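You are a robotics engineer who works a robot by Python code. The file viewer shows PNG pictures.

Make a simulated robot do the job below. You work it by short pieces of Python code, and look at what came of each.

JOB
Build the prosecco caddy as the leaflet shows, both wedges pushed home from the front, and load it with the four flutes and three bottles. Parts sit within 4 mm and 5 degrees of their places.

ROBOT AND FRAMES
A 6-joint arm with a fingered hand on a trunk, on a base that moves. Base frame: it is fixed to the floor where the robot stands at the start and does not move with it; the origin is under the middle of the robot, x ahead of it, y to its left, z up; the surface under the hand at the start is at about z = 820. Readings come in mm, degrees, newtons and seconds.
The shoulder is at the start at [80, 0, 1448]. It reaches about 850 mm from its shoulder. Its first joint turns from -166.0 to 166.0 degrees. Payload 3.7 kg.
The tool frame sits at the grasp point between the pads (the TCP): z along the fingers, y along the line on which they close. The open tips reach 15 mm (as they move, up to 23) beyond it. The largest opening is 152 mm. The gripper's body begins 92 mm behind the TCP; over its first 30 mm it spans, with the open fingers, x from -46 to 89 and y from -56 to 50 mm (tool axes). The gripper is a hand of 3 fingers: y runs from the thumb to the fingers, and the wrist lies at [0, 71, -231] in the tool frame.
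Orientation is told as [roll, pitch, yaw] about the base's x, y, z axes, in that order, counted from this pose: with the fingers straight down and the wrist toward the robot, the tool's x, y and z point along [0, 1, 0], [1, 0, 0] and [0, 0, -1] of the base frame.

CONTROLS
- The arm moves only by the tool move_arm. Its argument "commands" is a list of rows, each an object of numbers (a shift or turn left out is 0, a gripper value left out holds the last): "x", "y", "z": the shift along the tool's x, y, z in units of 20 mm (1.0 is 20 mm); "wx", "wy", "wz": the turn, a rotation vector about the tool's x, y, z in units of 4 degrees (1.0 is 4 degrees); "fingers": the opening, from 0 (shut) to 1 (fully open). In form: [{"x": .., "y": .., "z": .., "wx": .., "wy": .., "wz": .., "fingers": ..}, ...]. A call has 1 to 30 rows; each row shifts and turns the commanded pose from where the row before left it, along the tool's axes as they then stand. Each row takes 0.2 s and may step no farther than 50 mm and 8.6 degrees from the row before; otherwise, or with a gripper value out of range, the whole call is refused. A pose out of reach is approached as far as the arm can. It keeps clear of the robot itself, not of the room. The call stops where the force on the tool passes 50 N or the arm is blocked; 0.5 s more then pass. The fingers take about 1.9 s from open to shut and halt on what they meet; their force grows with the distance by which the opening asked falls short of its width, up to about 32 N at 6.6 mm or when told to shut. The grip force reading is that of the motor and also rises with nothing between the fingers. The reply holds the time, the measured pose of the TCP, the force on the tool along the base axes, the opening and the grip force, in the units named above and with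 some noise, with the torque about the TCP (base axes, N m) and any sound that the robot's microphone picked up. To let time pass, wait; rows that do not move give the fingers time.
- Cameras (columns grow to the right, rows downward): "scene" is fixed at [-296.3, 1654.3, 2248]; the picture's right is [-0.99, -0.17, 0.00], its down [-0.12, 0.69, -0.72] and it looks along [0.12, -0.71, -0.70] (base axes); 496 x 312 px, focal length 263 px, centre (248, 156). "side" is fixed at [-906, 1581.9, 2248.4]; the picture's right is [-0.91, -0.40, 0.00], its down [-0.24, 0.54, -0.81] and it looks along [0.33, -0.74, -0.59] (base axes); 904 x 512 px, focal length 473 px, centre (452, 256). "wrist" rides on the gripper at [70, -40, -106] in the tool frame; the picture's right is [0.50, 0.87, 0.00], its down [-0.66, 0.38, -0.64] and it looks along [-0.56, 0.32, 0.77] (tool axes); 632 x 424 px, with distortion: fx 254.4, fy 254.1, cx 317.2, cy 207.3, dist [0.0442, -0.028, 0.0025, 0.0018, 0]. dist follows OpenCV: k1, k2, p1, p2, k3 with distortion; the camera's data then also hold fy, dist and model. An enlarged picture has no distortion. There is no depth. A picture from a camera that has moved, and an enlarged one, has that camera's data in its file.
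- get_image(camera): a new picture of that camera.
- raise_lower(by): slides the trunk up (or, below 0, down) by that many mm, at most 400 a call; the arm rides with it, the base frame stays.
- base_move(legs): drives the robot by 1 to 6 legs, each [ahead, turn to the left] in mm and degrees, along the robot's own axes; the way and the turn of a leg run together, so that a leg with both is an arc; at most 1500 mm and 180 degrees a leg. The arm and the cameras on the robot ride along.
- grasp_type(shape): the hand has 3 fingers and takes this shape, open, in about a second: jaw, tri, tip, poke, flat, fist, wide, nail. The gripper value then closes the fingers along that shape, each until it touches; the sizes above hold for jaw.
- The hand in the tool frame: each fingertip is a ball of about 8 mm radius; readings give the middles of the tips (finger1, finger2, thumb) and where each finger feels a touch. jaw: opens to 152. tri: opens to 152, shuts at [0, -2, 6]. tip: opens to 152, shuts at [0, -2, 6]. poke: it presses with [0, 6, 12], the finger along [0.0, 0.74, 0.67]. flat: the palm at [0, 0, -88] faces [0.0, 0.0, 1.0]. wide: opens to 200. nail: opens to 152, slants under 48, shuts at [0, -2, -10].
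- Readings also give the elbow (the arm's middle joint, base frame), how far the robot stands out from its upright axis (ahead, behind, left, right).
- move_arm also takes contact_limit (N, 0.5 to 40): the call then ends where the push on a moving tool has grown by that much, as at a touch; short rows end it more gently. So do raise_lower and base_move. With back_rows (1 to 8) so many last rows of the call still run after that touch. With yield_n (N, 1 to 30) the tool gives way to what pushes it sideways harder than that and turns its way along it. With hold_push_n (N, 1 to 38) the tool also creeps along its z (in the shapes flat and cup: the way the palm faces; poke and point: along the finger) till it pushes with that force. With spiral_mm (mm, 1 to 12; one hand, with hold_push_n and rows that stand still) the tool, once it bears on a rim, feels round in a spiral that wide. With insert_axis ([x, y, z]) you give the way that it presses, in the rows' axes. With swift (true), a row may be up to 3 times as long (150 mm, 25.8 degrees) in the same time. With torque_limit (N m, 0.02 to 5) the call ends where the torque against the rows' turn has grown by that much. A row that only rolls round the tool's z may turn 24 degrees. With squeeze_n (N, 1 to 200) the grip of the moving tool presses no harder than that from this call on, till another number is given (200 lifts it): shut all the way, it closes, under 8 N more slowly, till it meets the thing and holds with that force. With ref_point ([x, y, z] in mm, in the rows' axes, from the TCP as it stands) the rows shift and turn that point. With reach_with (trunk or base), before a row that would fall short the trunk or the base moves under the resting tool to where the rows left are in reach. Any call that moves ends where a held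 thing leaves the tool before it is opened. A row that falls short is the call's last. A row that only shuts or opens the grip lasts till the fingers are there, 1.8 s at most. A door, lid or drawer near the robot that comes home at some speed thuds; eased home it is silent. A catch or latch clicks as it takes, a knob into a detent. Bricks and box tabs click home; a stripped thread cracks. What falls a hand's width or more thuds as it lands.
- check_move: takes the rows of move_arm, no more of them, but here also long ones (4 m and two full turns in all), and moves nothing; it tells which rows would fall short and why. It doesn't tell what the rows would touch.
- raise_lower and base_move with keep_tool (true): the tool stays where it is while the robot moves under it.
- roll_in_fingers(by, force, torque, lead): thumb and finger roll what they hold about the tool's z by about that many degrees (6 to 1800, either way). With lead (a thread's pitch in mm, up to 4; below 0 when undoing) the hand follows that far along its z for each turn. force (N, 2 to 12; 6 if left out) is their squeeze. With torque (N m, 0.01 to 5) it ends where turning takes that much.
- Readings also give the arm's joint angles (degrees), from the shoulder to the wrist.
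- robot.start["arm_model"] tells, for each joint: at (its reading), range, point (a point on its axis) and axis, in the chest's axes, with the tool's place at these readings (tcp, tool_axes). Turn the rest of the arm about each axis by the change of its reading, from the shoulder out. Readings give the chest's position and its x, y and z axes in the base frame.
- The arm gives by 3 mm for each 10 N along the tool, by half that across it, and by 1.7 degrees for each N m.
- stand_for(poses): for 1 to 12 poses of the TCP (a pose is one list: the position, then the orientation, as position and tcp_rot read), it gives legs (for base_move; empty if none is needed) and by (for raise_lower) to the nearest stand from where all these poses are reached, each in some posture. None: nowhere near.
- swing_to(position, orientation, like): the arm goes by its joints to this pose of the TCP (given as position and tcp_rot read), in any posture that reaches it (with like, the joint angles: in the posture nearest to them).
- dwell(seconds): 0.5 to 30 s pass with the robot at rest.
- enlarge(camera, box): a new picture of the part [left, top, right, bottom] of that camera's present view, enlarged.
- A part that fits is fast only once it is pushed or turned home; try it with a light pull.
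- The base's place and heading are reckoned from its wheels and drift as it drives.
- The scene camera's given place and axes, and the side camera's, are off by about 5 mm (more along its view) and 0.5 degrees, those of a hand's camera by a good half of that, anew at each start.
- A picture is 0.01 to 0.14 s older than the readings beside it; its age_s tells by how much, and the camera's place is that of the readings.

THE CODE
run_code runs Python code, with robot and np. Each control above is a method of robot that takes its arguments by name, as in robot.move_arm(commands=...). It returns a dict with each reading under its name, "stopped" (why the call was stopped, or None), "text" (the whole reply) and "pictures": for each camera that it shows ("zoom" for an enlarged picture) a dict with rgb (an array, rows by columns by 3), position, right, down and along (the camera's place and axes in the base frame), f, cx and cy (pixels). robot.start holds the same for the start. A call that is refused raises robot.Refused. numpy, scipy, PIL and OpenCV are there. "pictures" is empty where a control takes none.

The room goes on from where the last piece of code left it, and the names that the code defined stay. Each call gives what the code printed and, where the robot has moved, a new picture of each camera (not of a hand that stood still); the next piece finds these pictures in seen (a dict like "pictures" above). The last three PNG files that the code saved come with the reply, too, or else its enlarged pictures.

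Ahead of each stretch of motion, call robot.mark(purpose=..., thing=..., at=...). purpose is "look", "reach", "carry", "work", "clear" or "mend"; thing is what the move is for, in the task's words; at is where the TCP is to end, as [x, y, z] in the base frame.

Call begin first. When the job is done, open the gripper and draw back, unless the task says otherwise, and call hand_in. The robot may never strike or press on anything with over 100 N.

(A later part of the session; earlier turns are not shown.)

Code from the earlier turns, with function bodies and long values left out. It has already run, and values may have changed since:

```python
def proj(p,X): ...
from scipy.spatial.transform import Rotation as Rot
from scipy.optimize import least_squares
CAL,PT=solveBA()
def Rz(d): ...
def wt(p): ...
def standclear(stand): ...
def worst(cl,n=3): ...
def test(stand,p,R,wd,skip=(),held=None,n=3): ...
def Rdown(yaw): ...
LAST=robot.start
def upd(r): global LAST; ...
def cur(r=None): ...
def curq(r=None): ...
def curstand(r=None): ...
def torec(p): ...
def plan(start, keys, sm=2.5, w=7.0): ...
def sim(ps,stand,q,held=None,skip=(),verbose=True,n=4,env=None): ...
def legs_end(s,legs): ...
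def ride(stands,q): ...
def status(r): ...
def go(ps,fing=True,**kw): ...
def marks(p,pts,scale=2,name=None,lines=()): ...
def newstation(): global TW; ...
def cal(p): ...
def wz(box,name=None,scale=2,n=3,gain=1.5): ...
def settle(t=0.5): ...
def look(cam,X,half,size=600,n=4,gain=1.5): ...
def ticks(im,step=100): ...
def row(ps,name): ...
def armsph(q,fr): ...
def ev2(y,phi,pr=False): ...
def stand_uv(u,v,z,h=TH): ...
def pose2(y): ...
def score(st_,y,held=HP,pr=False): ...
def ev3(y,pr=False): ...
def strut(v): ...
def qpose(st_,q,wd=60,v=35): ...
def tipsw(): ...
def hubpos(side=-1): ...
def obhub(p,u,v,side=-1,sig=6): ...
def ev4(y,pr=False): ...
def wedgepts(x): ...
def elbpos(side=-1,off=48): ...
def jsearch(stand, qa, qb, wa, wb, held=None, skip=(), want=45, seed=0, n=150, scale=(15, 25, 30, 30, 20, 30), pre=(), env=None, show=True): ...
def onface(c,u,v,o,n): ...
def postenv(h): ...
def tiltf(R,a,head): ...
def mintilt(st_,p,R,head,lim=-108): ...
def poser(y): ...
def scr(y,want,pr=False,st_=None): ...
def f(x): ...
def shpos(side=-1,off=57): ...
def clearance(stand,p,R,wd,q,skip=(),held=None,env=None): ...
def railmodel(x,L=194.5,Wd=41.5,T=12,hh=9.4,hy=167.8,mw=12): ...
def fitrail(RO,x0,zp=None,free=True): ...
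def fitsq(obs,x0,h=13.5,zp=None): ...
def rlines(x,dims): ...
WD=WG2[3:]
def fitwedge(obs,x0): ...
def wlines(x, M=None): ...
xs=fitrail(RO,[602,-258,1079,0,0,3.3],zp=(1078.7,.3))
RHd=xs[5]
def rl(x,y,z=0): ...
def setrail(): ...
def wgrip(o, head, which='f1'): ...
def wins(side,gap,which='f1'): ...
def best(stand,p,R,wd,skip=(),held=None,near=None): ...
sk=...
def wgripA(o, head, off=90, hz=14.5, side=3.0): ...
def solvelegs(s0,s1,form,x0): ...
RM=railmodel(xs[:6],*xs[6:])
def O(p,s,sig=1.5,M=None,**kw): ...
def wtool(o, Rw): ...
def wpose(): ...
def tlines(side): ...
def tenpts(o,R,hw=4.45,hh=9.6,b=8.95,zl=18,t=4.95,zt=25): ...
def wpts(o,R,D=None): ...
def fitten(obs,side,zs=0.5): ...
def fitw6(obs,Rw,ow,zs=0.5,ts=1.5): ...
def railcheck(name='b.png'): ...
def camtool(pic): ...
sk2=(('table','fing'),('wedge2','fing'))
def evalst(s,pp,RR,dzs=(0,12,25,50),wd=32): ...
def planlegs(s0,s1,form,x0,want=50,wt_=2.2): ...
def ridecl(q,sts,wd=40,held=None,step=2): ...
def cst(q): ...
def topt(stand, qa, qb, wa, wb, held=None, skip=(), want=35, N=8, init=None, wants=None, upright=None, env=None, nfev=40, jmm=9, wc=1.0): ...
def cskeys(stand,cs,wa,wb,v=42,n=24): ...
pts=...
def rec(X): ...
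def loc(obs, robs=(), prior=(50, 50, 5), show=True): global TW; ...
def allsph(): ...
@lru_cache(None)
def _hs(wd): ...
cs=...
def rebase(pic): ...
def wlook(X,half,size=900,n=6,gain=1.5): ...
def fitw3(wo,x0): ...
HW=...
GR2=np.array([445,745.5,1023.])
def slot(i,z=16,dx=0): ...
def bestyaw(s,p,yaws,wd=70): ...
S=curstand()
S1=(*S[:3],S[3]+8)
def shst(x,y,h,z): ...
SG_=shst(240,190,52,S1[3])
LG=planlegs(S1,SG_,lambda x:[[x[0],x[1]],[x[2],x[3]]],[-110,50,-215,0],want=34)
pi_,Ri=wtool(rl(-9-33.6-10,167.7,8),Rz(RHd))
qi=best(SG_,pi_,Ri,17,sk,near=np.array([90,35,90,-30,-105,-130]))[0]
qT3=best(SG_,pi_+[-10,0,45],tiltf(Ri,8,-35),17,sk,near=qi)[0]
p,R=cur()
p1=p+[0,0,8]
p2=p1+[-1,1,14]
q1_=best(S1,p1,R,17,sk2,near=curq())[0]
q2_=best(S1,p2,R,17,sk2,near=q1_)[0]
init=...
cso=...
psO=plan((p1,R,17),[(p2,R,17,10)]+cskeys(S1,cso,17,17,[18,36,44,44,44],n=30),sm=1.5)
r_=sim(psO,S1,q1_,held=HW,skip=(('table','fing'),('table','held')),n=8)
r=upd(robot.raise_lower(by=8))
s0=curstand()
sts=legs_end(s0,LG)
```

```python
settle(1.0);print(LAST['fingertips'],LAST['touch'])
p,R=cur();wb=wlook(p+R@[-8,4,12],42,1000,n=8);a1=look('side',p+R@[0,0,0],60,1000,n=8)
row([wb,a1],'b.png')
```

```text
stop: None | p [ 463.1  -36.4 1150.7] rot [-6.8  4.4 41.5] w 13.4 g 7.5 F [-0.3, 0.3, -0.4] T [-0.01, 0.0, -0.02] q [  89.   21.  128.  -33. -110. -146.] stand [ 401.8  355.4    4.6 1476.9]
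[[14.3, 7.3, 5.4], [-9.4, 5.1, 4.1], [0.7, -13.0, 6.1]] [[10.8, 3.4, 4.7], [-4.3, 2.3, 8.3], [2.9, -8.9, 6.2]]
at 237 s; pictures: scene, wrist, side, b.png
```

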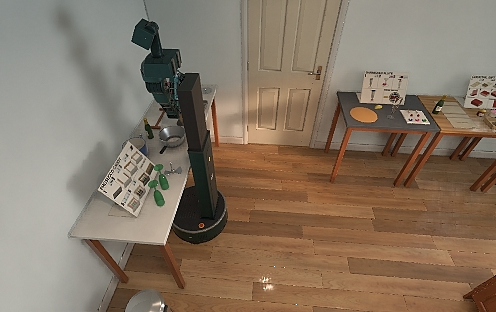

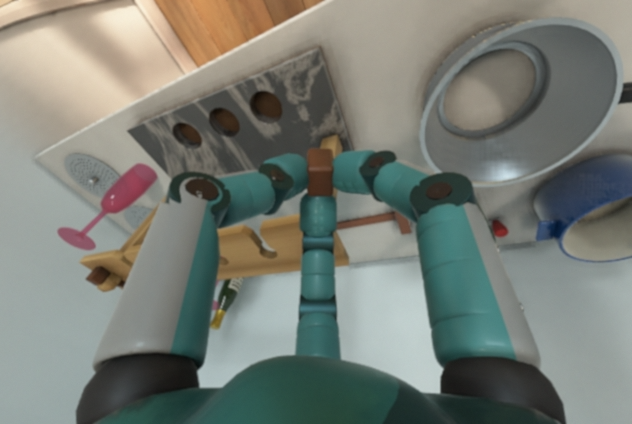

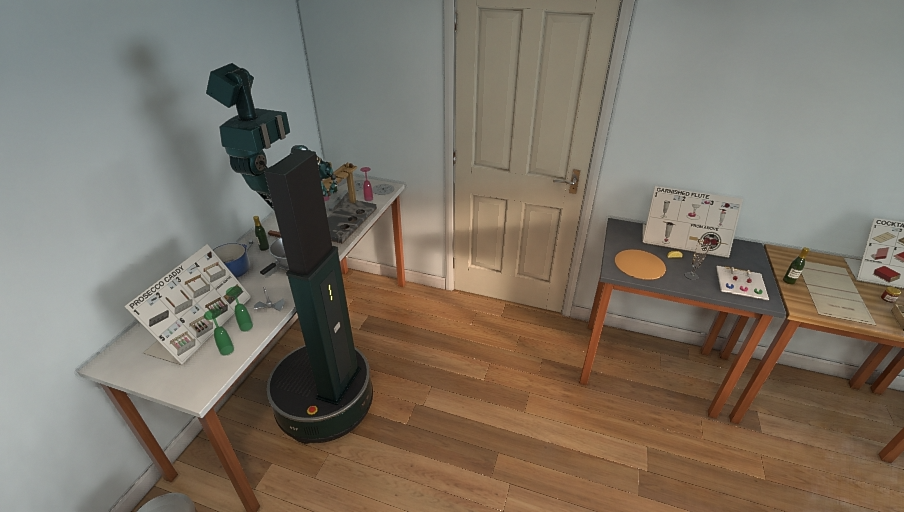

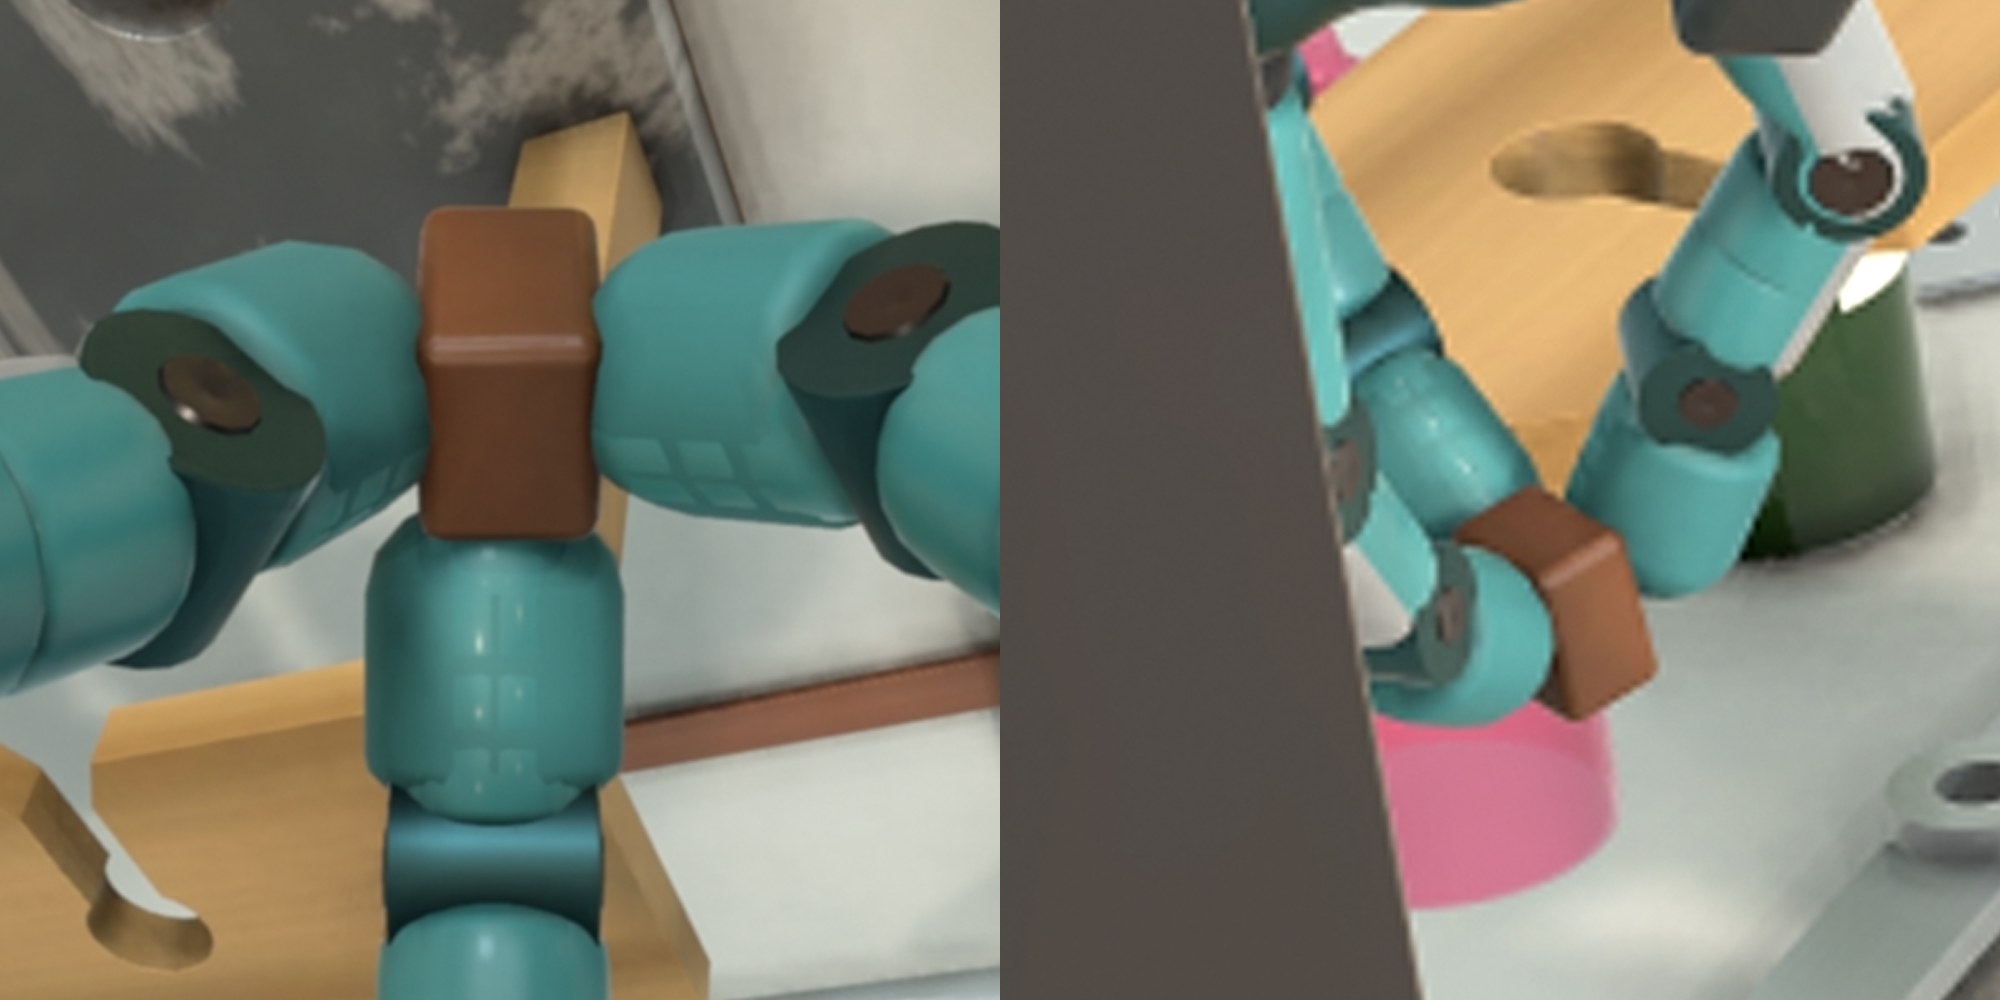

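```python
def qof(s,p,R,near=(90,21,116,-20,-108,-150)):
    b=best(s,p,R,20,sk,near=np.array(near,float))
    return None if b is None or abs(b[0]-near).max()>120 else (round(b[0][4]),round(b[0][5]))
for sx,sy in ((240,190),(220,180),(200,170),(180,170),(180,150),(160,160),(200,140),(220,150),(160,130)):
    s=shst(sx,sy,52,1477)
    o=[qof(s,*wgrip(rl(-9-g,y,z),RHd)) for g,y,z in ((38,167.7,2),(0,167.7,0),(0,135,0),(0,135,22),(0,167.7,30))]
    o+=[qof(s,rl(-20,135,21),Rdown(63.3)),bestyaw(s,GR2,range(0,360,10)),bestyaw(s,slot(3),RHd+np.arange(0,360,60))]
    print(sx,sy,o)
```

```text
240 190 [(-98, -170), (-96, -167), (-93, -169), (-97, -169), (-102, -168), (-112, -120), (31, 290), (28, 183)]
220 180 [(-98, -168), (-95, -164), (-93, -166), (-97, -167), (-101, -166), (-112, -117), (26, 220), (26, 183)]
200 170 [(-97, -165), (-95, -162), (-92, -164), (-96, -165), (-100, -163), (-112, -114), (15, 230), (23, 183)]
180 170 [(-96, -163), (-93, -160), (-90, -162), (-94, -163), (-98, -162), (-111, -111), (1, 240), (7, 183)]
180 150 [(-98, -162), (-95, -159), (-92, -161), (-96, -162), (-100, -160), (-114, -111), None, (27, 183)]
160 160 [(-96, -161), (-92, -158), (-89, -160), (-93, -161), (-98, -159), (-111, -108), None, (6, 123)]
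200 140 [(-100, -163), (-97, -159), (-94, -162), (-98, -163), (-103, -161), (-116, -114), None, (34, 183)]
220 150 [(-100, -165), (-98, -162), (-95, -164), (-99, -165), (-103, -164), (-116, -117), None, (32, 183)]
160 130 [(-98, -159), (-95, -156), (-92, -158), (-96, -159), (-100, -157), (-114, -108), None, (29, 183)]
at 237 s; pictures: none, as the robot has not moved
```

```python
s0=curstand();SG_=shst(212,180,52,s0[3])
LG=planlegs(s0,SG_,lambda x:[[x[0],x[1]],[x[2],x[3]]],[-130,48,-215,0],want=33)
sts=legs_end(s0,LG)
HW=np.array([[0,0,12,14],[-12,7,17,6],[-22,13,17,6],[-30,17,17,6.]])
print(ridecl(curq(),sts,14,HW,1))
r=upd(robot.base_move(legs=LG));status(r);settle();newstation();print(LAST['touch'])
w1=rebase(wz([0,0,632,424],None,n=4))
pts.update({k:RM[k] for k in ('tFL','tBL','m1lt','m1rt','m2lt','m2rt')})
marks(w1,pts,2,'w.png',lines=rlines(xs[:6],xs[6:])[:1])
H=hubpos(-1)
a=look('side',H+[0,0,-100],200,900,n=6);b=look('scene',H+[0,0,-100],200,900,n=6)
row([marks(a,{'h':H},1),marks(b,{'h':H},1)],'a.png')
```

```text
450 [[-103.1, 47.1], [-242.3, -0.0]] [ 163.  118.   52. 1477.] 40
(np.float64(46.9996001958796), ('tenL', 'held'))
stop: None | p [ 500.8  -91.7 1150.6] rot [-6.9  4.2 88.9] w 13.7 g 7.4 F [-0.3, 0.4, -0.2] T [-0.01, -0.02, 0.0] q [  89.   21.  128.  -33. -111. -146.] stand [ 169.6  125.6   52.  1476.8]
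stop: None | p [ 499.7  -93.  1150.8] rot [-6.8  4.1 88.8] w 14.2 g 7.5 F [0.5, 0.9, -0.3] T [0.0, -0.03, 0.02] q [  89.   21.  128.  -33. -111. -146.] stand [ 168.1  124.9   52.  1476.9]
[[10.7, 2.5, 5.1], [-4.0, 3.5, 8.5], [2.4, -9.0, 5.8]]
at 242 s; pictures: scene, wrist, side, w.png, a.png
```

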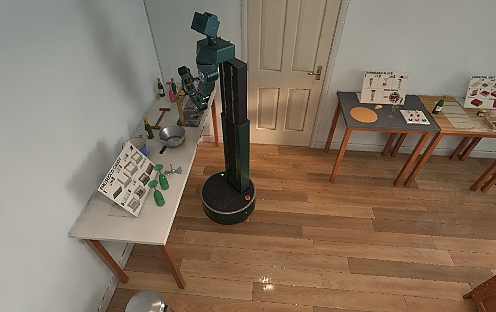

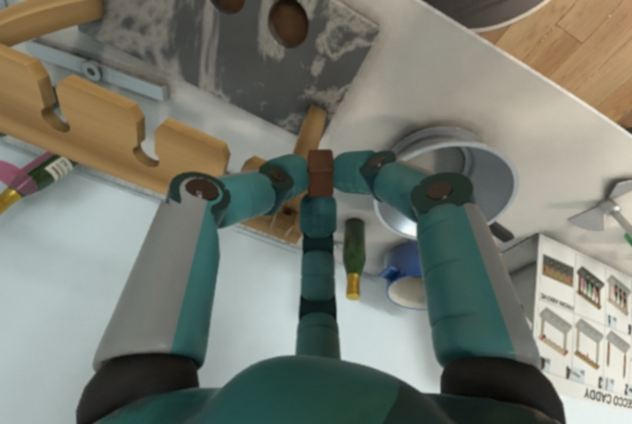

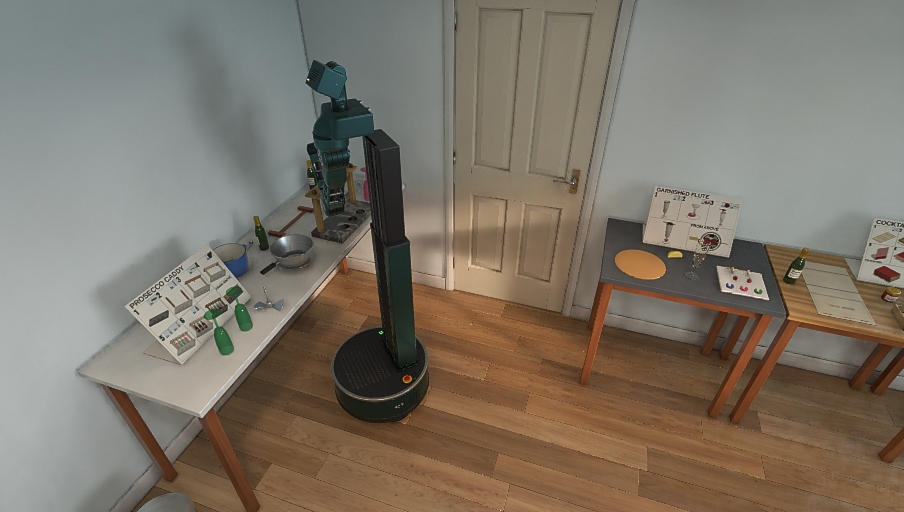

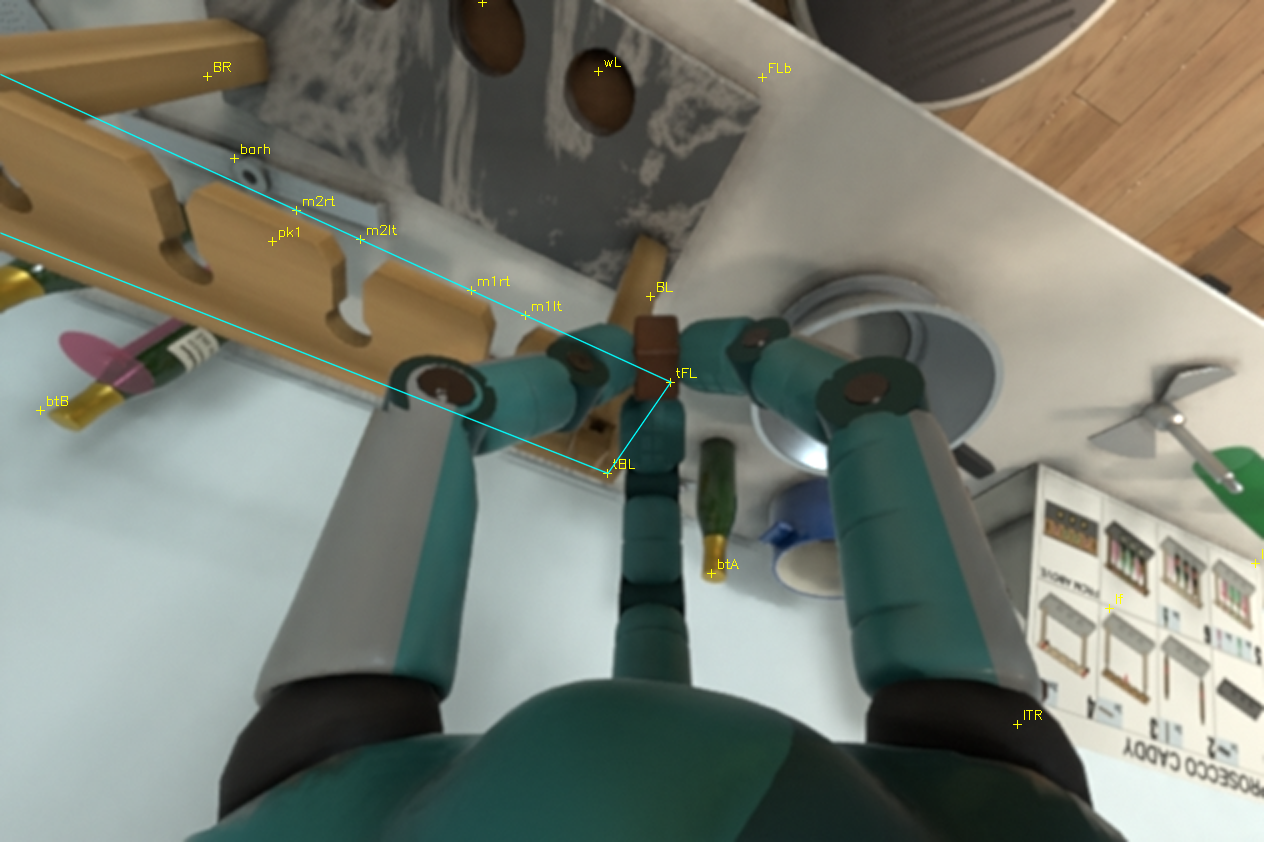

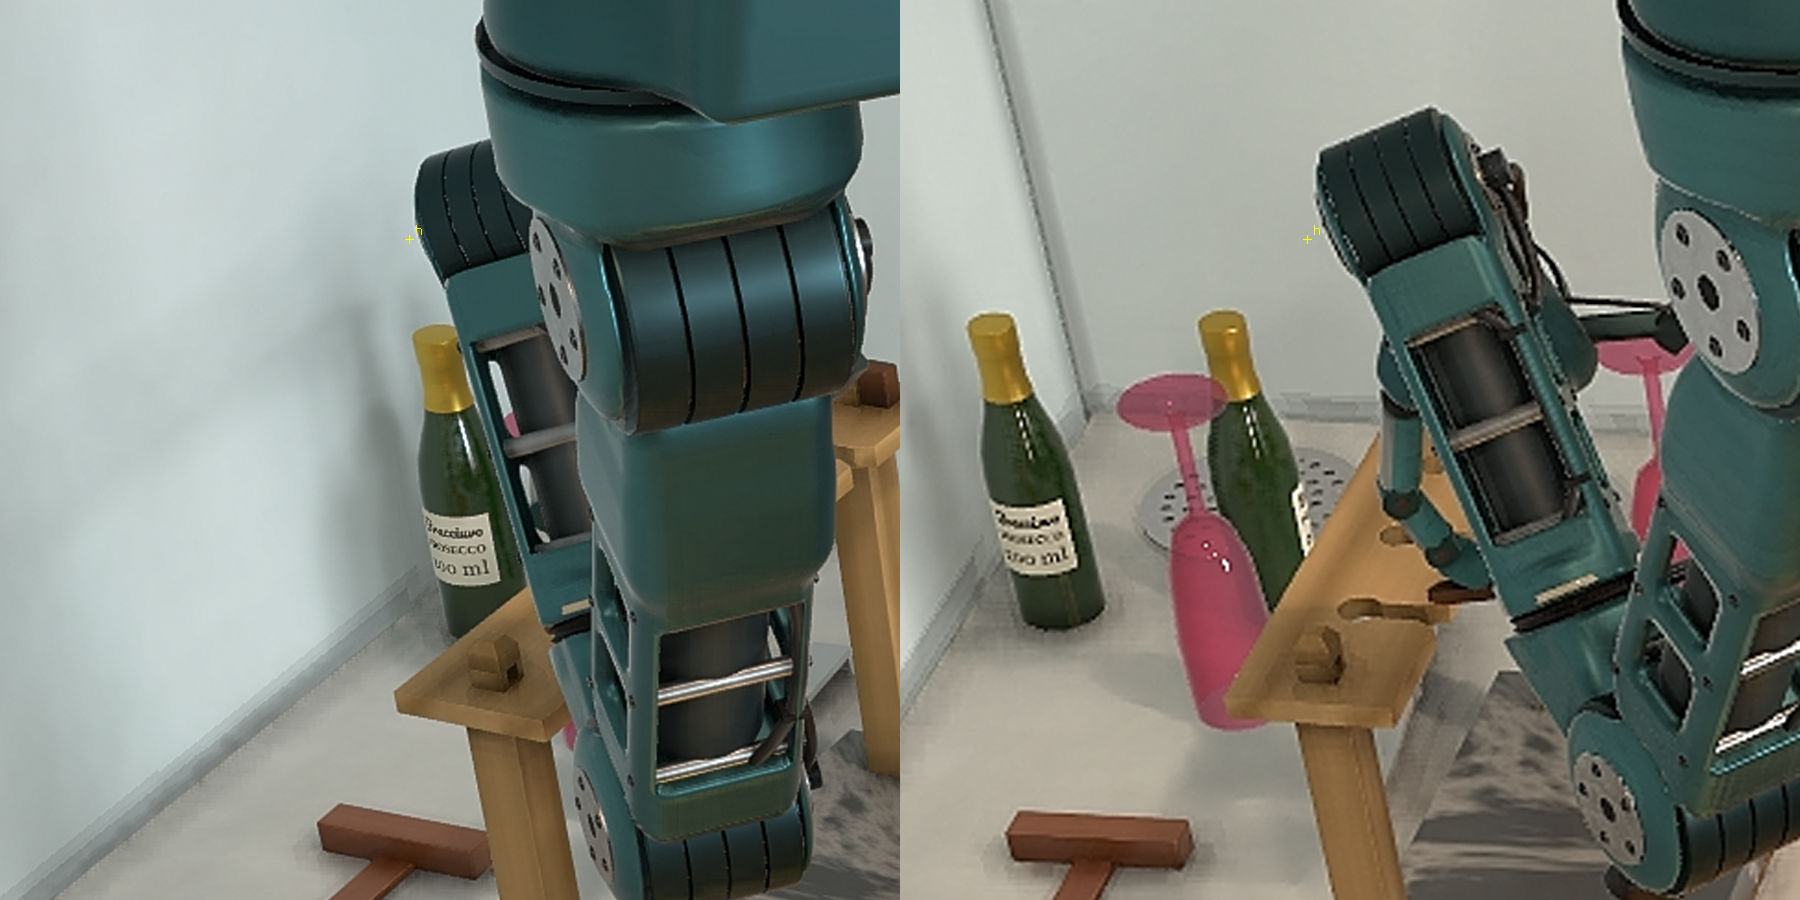

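```python
w2=rebase(wz([60,60,340,248],'w.png',scale=3,n=5))
p,R=cur();wb=wlook(p+R@[-8,4,12],30,900,n=8);b1=look('scene',p+R@[-8,4,12]+[-15,0,0],50,900,n=10)
row([wb,b1],'b.png')
```

```text
at 242 s; pictures: w.png, b.png
```

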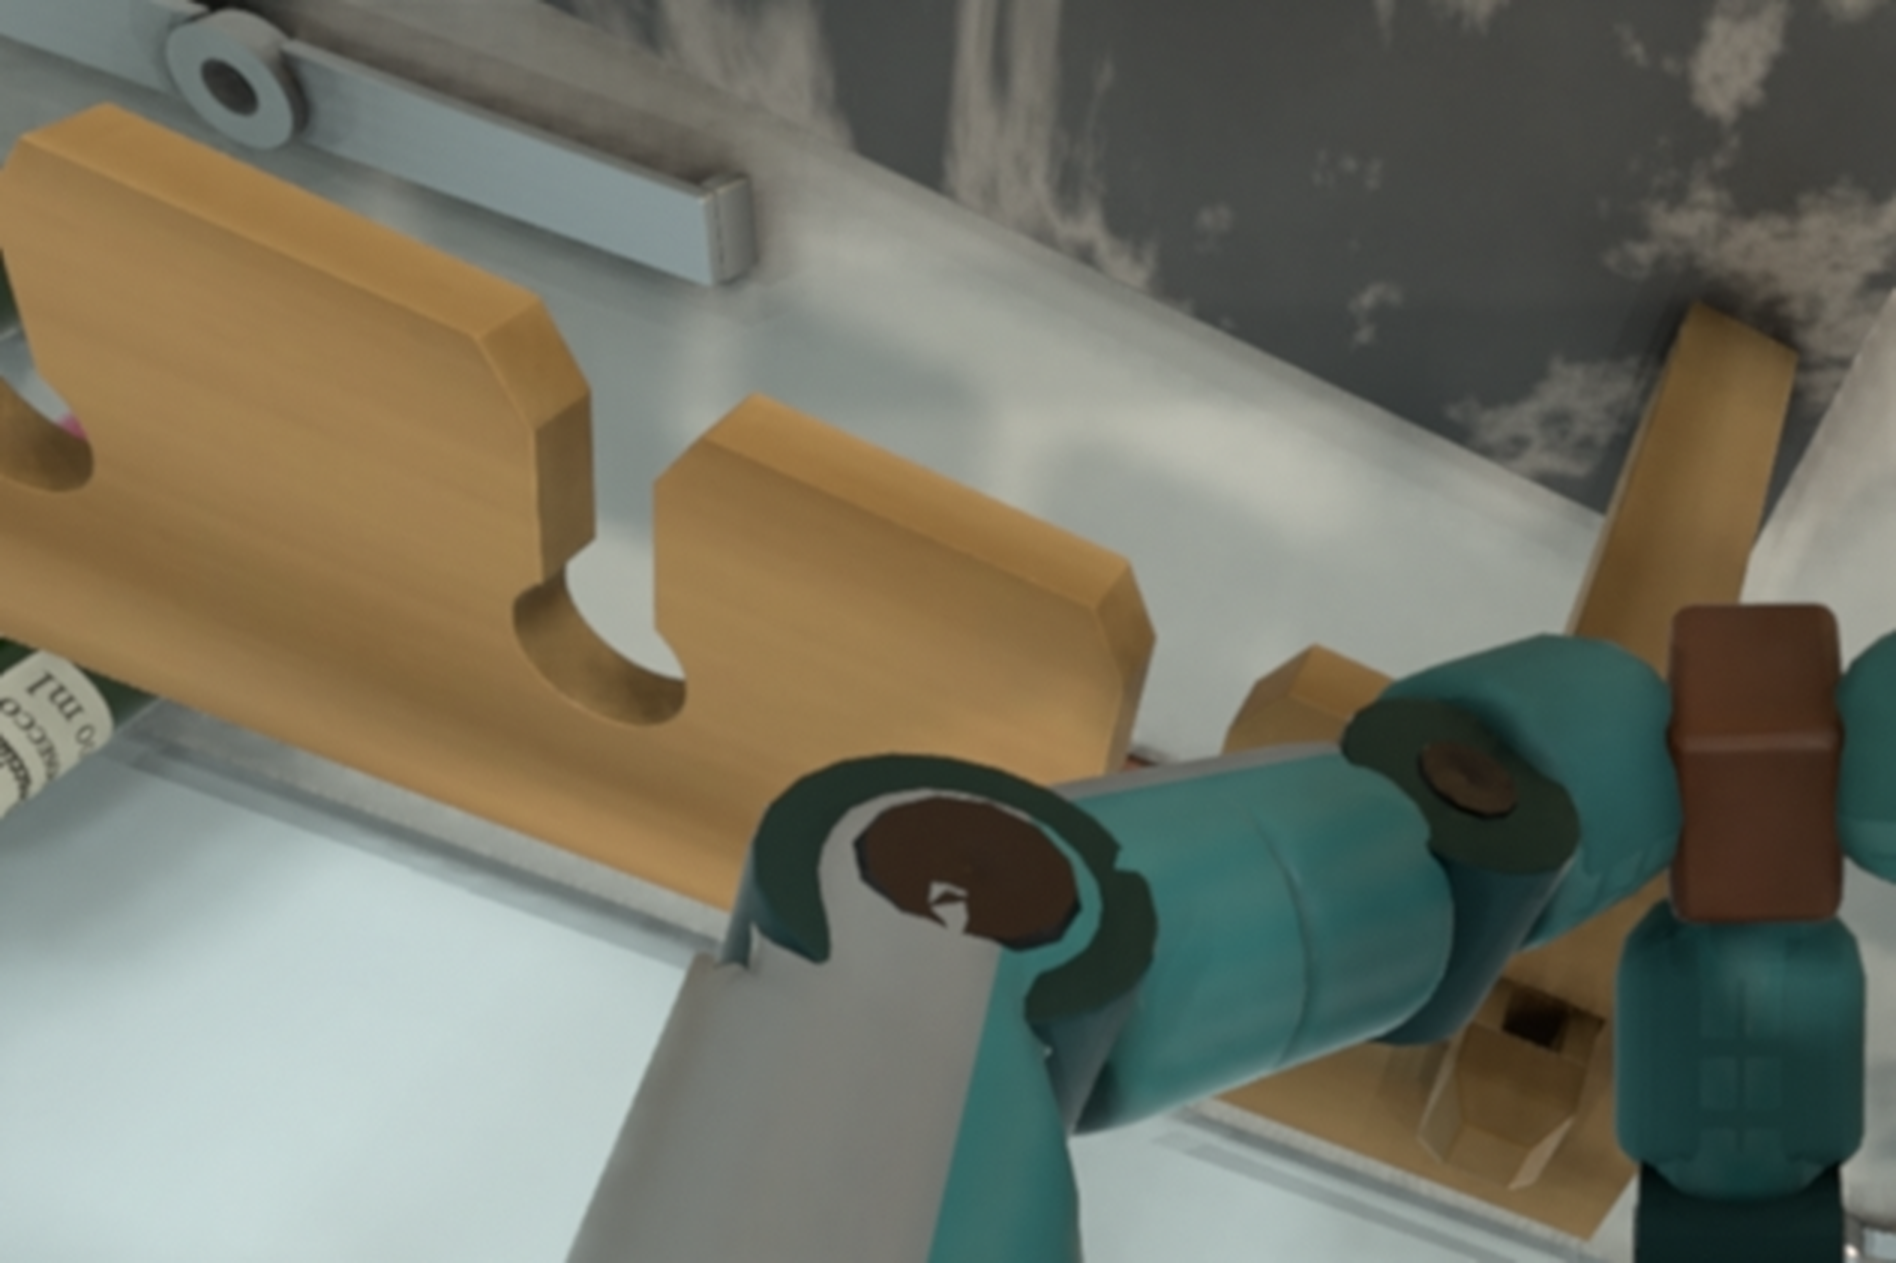

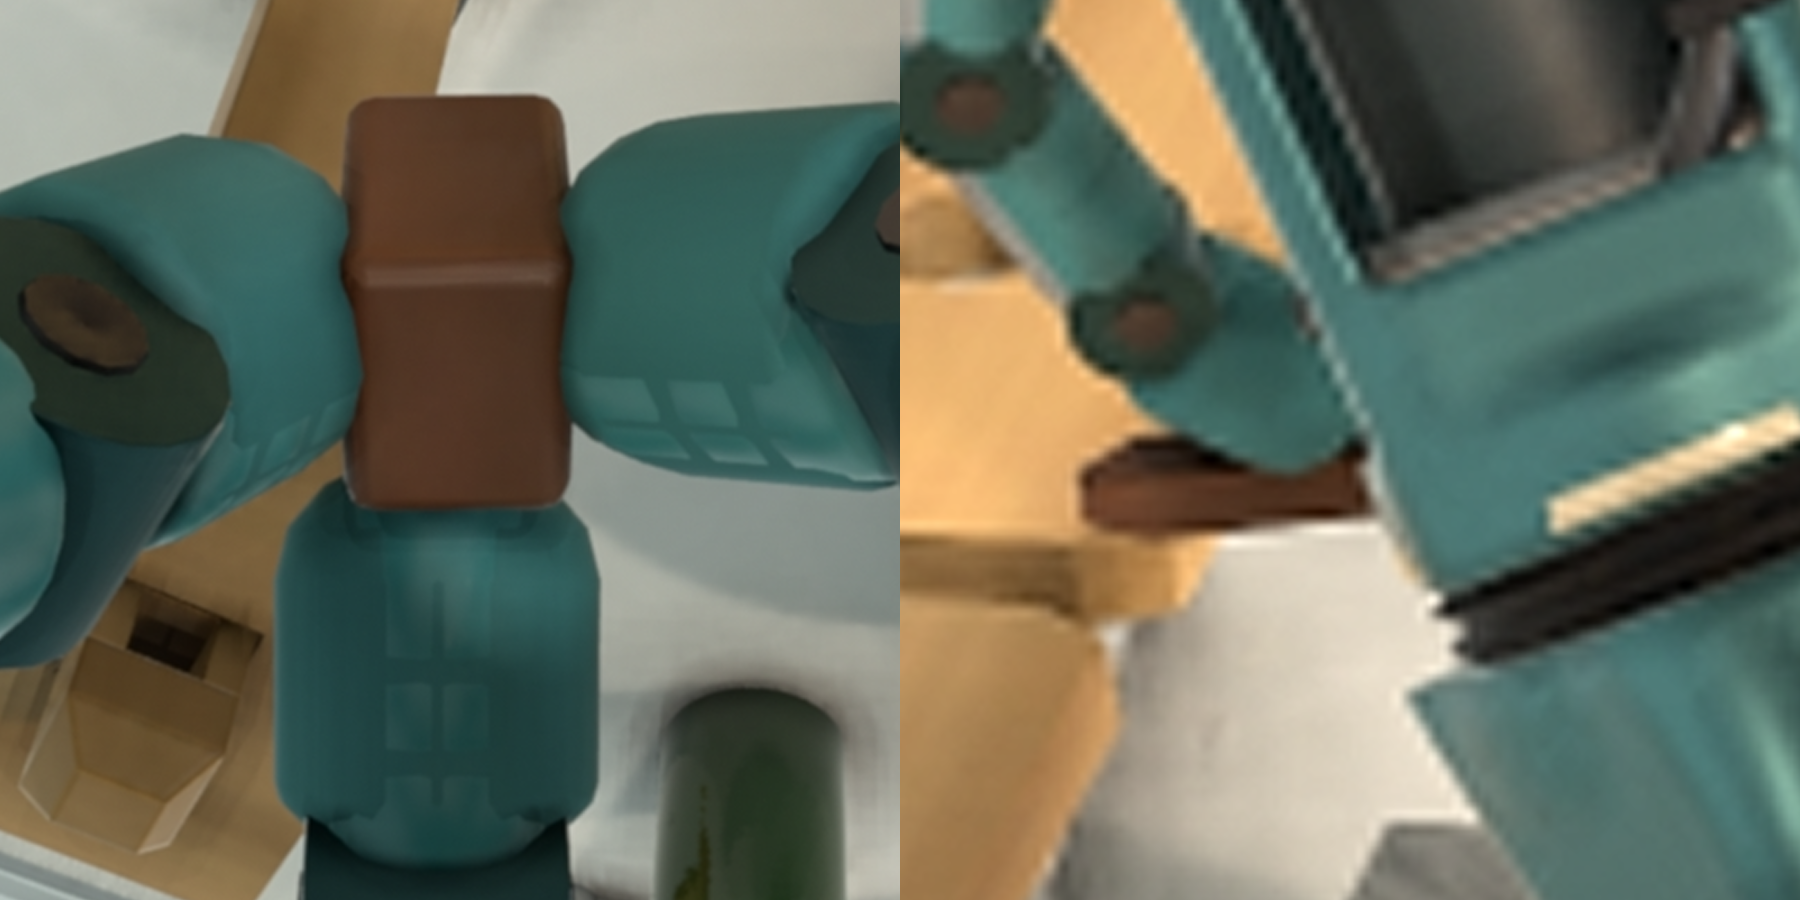

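```python
loc(O(w2,3,1.5,m3lt=(25,138),m3lb=(107,102),m2rt=(476,335),m2rb=(538,295),m2lt=(703,439),m2lb=(757,392),m1rt=(1095,608),m1rb=(1128,558),m1lb=(1316,643),tBL=(1589,1239),hLFL=(1606,1020))+O(w1,2,1.5,PT,wL=(600,91),btA=(715,577),btB=(61,421),barh=(250,177)))
p,R=cur()
R0w=R@Rz(150)@np.diag([1,-1,-1.]);o0=p+R@[-3.7,2.1,20.5]
hl_,hw,hh=WD[:3];e=0.45
def model(x):
    Rw=R0w@Rot.from_rotvec(np.radians(x[3:6])).as_matrix();o=o0+R0w@x[:3]
    d={'nbb':(-hl_+e,-hw,e),'fbb':(-hl_+e,hw,e),'ntb':(-hl_+e,-hw,hh-e),'ftb':(-hl_+e,hw,hh-e),'ntf':(-e,-hw,hh-e),'ftf':(-e,hw,hh-e)}
    return Rw,o,{k:o+Rw@np.array(v) for k,v in d.items()}
obs=dict(nbb=(345,98),fbb=(565,93),ntb=(341,276),ftb=(572,271),ntf=(345,510),ftf=(570,508))
def res(x):
    Rw,o,M=model(x);r=[(proj(cal(wb),M[k])-uv)/3 for k,uv in obs.items()]
    # the tongue's lower near edge in the scene picture gives a direction
    a_,b_=proj(cal(b1),o+Rw@[26.6,3.84,0]),proj(cal(b1),o+Rw@[2,3.84,0]);ang=np.degrees(np.arctan2(*(b_-a_)[::-1]))
    return np.concatenate(r+[[(ang-np.degrees(np.arctan2(516-535,475-238)))/1.0,x[2]/1.5]])
s=least_squares(res,np.zeros(6));print(np.round(s.fun,1),np.round(s.x,2))
Rw,ow,_=model(s.x);WT=(R.T@Rw,R.T@(ow-p));print(WT)
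row([marks(wb,{},1,lines=wlines(None,(Rw,ow))),marks(b1,{},1,lines=wlines(None,(Rw,ow)))],'b.png')
```

```text
res [-2.2 -0.9 -1.6 -0.2 -0.1  0.3 -0.   0.4 -0.1 -0.7 -0.6  0.3  0.4  0.1  0.8  0.8  0.7  0.5  0.7  1.6  0.9  0.4  0.2  0.8  0.1  0.6  0.3  1.2 -0.8  0.5] 
shift [-7.54 -2.61 -0.65] stand [ 160.5  122.3   51.4 1476.9] tcp [ 489.6  -99.3 1150.8]
[ 2.9 -1.1 -3.3  0.   0.9 -1.7 -0.5 -0.6  2.8  1.6 -2.9  1.9 -2.4  1.4] [-2.41  0.73  2.14 -0.04  0.36  0.6 ]
(array([[-0.86,  0.51, -0.  ],
       [ 0.51,  0.86,  0.  ],
       [ 0.01,  0.  , -1.  ]]), array([-1.25,  1.53, 18.36]))
at 242 s; pictures: b.png
```

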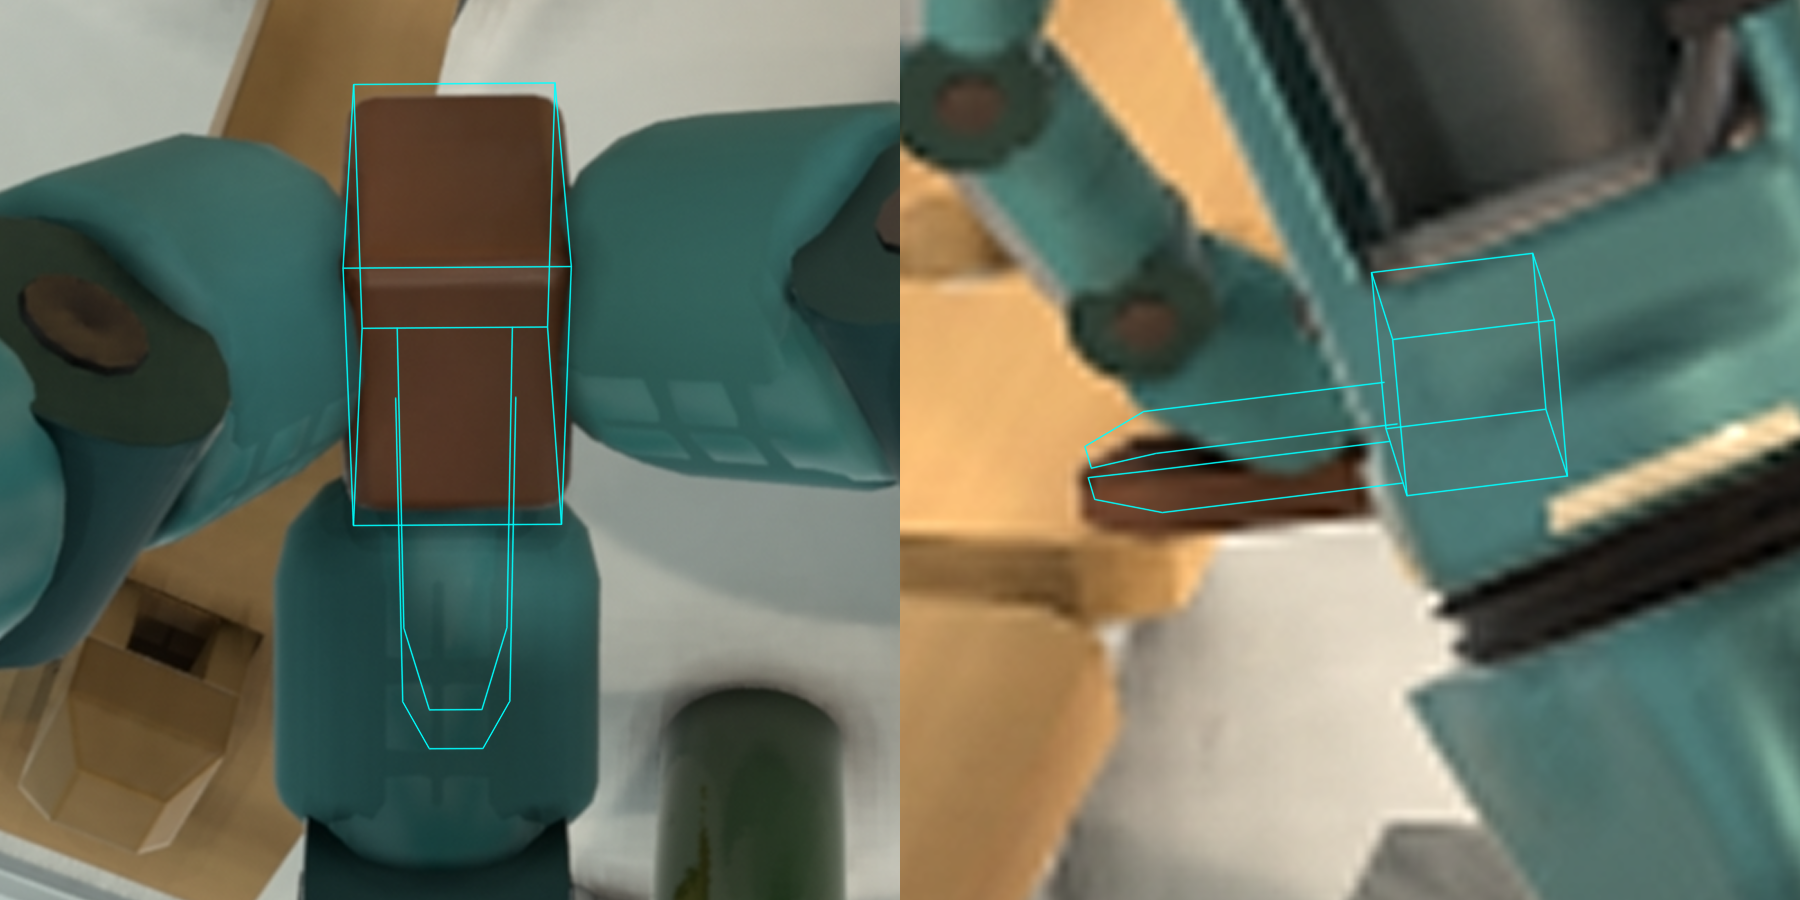

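```python
WT=(Rz(149.4)@np.diag([1,-1,-1.]),np.array([-3.5,2.8,21.0]))
HW=np.array([[*(WT[0]@np.array(v)+WT[1]),r] for v,r in (((-9,0,6),8),((-9,0,15),8),((5,0,4),4.5),((14,0,4),4.5),((23,0,4),4.5),((30,0,4),4))])
S=curstand();qc=curq();skr=(('rail','fing'),('rail','held'))
for x,y,hw_ in ((-18,72,0),(-18,72,5),(-18,80,8),(-19,132,3),(-21,131,0),(-21,131,-5)):
    o=rl(x,y,0);print(x,y,hw_)
    for (a_,b_),wd,h in ((wtool(o,Rz(hw_)),14,HW),(wtool(o+[0,0,20],Rz(hw_)),24,None),(wgrip(o+[0,0,2],hw_),28,None),(wgrip(o+[0,0,22],hw_),28,None)):
        r_=best(S,a_,b_,wd,skr,h,near=qc);print('    ',None if r_ is None else (np.round(r_[0]),round(r_[2]),r_[3]))
for g in (44,20,0,-8): print(g,qof(S,*wgrip(rl(-9-g,167.7,1),RHd)))
print(bestyaw(S,GR2,range(0,360,10)),bestyaw(S,slot(3),RHd+np.arange(0,360,60)))
```

```text
-18 72 0
     (array([  89.,   42.,   73.,  -41., -105., -112.]), 51, ('tenL', 'fing'))
     (array([  89.,   44.,   75.,  -42., -107., -115.]), 57, ('tenL', 'fing'))
     (array([  96.,   32.,   93.,  -10.,  -87., -167.]), 39, ('tenL', 'fing'))
     (array([  96.,   34.,   95.,  -10.,  -90., -168.]), 50, ('tenL', 'fing'))
-18 72 5
     (array([  90.,   41.,   75.,  -40., -103., -117.]), 55, ('tenL', 'fing'))
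     (array([  90.,   43.,   77.,  -41., -105., -119.]), 60, ('tenL', 'fing'))
     (array([  97.,   32.,   93.,   -6.,  -86., -172.]), 38, ('tenL', 'fing'))
     None
-18 80 8
     (array([  89.,   40.,   78.,  -40., -102., -119.]), 51, ('tenL', 'fing'))
     (array([  89.,   41.,   80.,  -40., -105., -122.]), 55, ('tenL', 'fing'))
     None
     None
-19 132 3
     (array([  84.,   35.,   87.,  -43., -111., -116.]), 16, ('tenL', 'fing'))
     (array([  84.,   37.,   89.,  -44., -114., -118.]), 19, ('tenL', 'fing'))
     (array([  91.,   26.,  105.,  -11.,  -92., -167.]), -1, ('tenL', 'fing'))
     (array([  91.,   28.,  107.,  -11.,  -96., -167.]), 9, ('tenL', 'fing'))
-21 131 0
     (array([  84.,   36.,   87.,  -44., -113., -114.]), 17, ('tenL', 'fing'))
     (array([  84.,   37.,   88.,  -45., -115., -116.]), 20, ('tenL', 'fing'))
     (array([  90.,   26.,  105.,  -13.,  -93., -164.]), 0, ('tenL', 'fing'))
     (array([  90.,   28.,  107.,  -13.,  -96., -165.]), 10, ('tenL', 'fing'))
-21 131 -5
     (array([  84.,   37.,   85.,  -45., -115., -109.]), 15, ('tenL', 'fing'))
     None
     (array([  89.,   26.,  105.,  -17.,  -94., -160.]), -2, ('tenL', 'fing'))
     (array([  89.,   28.,  106.,  -17.,  -97., -161.]), 9, ('tenL', 'fing'))
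44 (-97, -168)
20 (-96, -165)
0 (-95, -164)
-8 (-94, -163)
(27, 220) (17, 183)
at 242 s; pictures: none, as the robot has not moved
```

```python
oS=rl(-16,76,0);pS,RS=wtool(oS,Rz(0))
ps=plan((*cur(),14),[(pS+[-8,6,26],RS,14,25),(pS+[0,0,6],RS,14,9)],sm=1.5);r_=sim(ps,S,qc,held=HW,n=4)
assert r_ and r_['jm']>2
robot.mark(purpose='mend',thing='wedge',at=torec(pS))
go(ps,fing=False)
p,R=cur();ps=[(p+(pS-[0,0,2.5]-p)*i/5,R,14) for i in range(6)]
r=go(ps,fing=False,contact_limit=2);settle();print(LAST['mean force'],LAST['touch'])
wb=wlook(oS+[0,0,10],45,900,n=6);b1=look('scene',oS+[0,0,10],50,900,n=8);row([wb,b1],'b.png')
```

```text
rows 9 max step 11 jm 5 min|q5| 106 q0 [  89.   21.  127.  -33. -111. -146.] q1 [  89.   43.   74.  -42. -106. -113.]
   [('rail/held', 4, 9), ('rail/fing', 12, 9), ('tenL/held', 36, 3), ('tenL/fing', 49, 3)]
stop: None | p [ 576.1 -182.9 1107.3] rot [-0.1  0.2 59.6] w 14.5 g 7.7 F [-0.4, -0.1, 0.2] T [0.0, 0.02, 0.01] q [  89.   42.   75.  -42. -106. -113.] stand [ 161.6  123.1   51.4 1475.6]
  err [0.3 1.2 1.5] [-0.2  0.   0.2]
stop: stopped in row 4: the force on the tool changed by as much as was asked; the commanded pose now lies on the row's line, as far along as the tool got | p [ 577.3 -184.2 1102.4] rot [-0.1  0.2 59.6] w 14.4 g 7.1 F [0.0, 1.4, 1.2] T [0.02, -0.05, 0.01] q [  89.   42.   74.  -42. -105. -112.] stand [ 161.8  122.9   51.4 1475.6]
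  err [ 1.4 -0.1  5.1] [0. 0. 0.]
stop: None | p [ 577.2 -184.1 1102.4] rot [-0.1  0.2 59.6] w 14.4 g 7.3 F [0.3, 0.0, 0.1] T [0.0, 0.0, 0.01] q [  89.   42.   74.  -42. -105. -112.] stand [ 161.7  123.    51.4 1475.6]
[0.19, 0.03, 0.76] [[10.9, 3.8, 4.4], [-6.1, 5.6, 10.6], [2.5, -7.2, 4.9]]
at 246 s; pictures: scene, wrist, side, b.png
```

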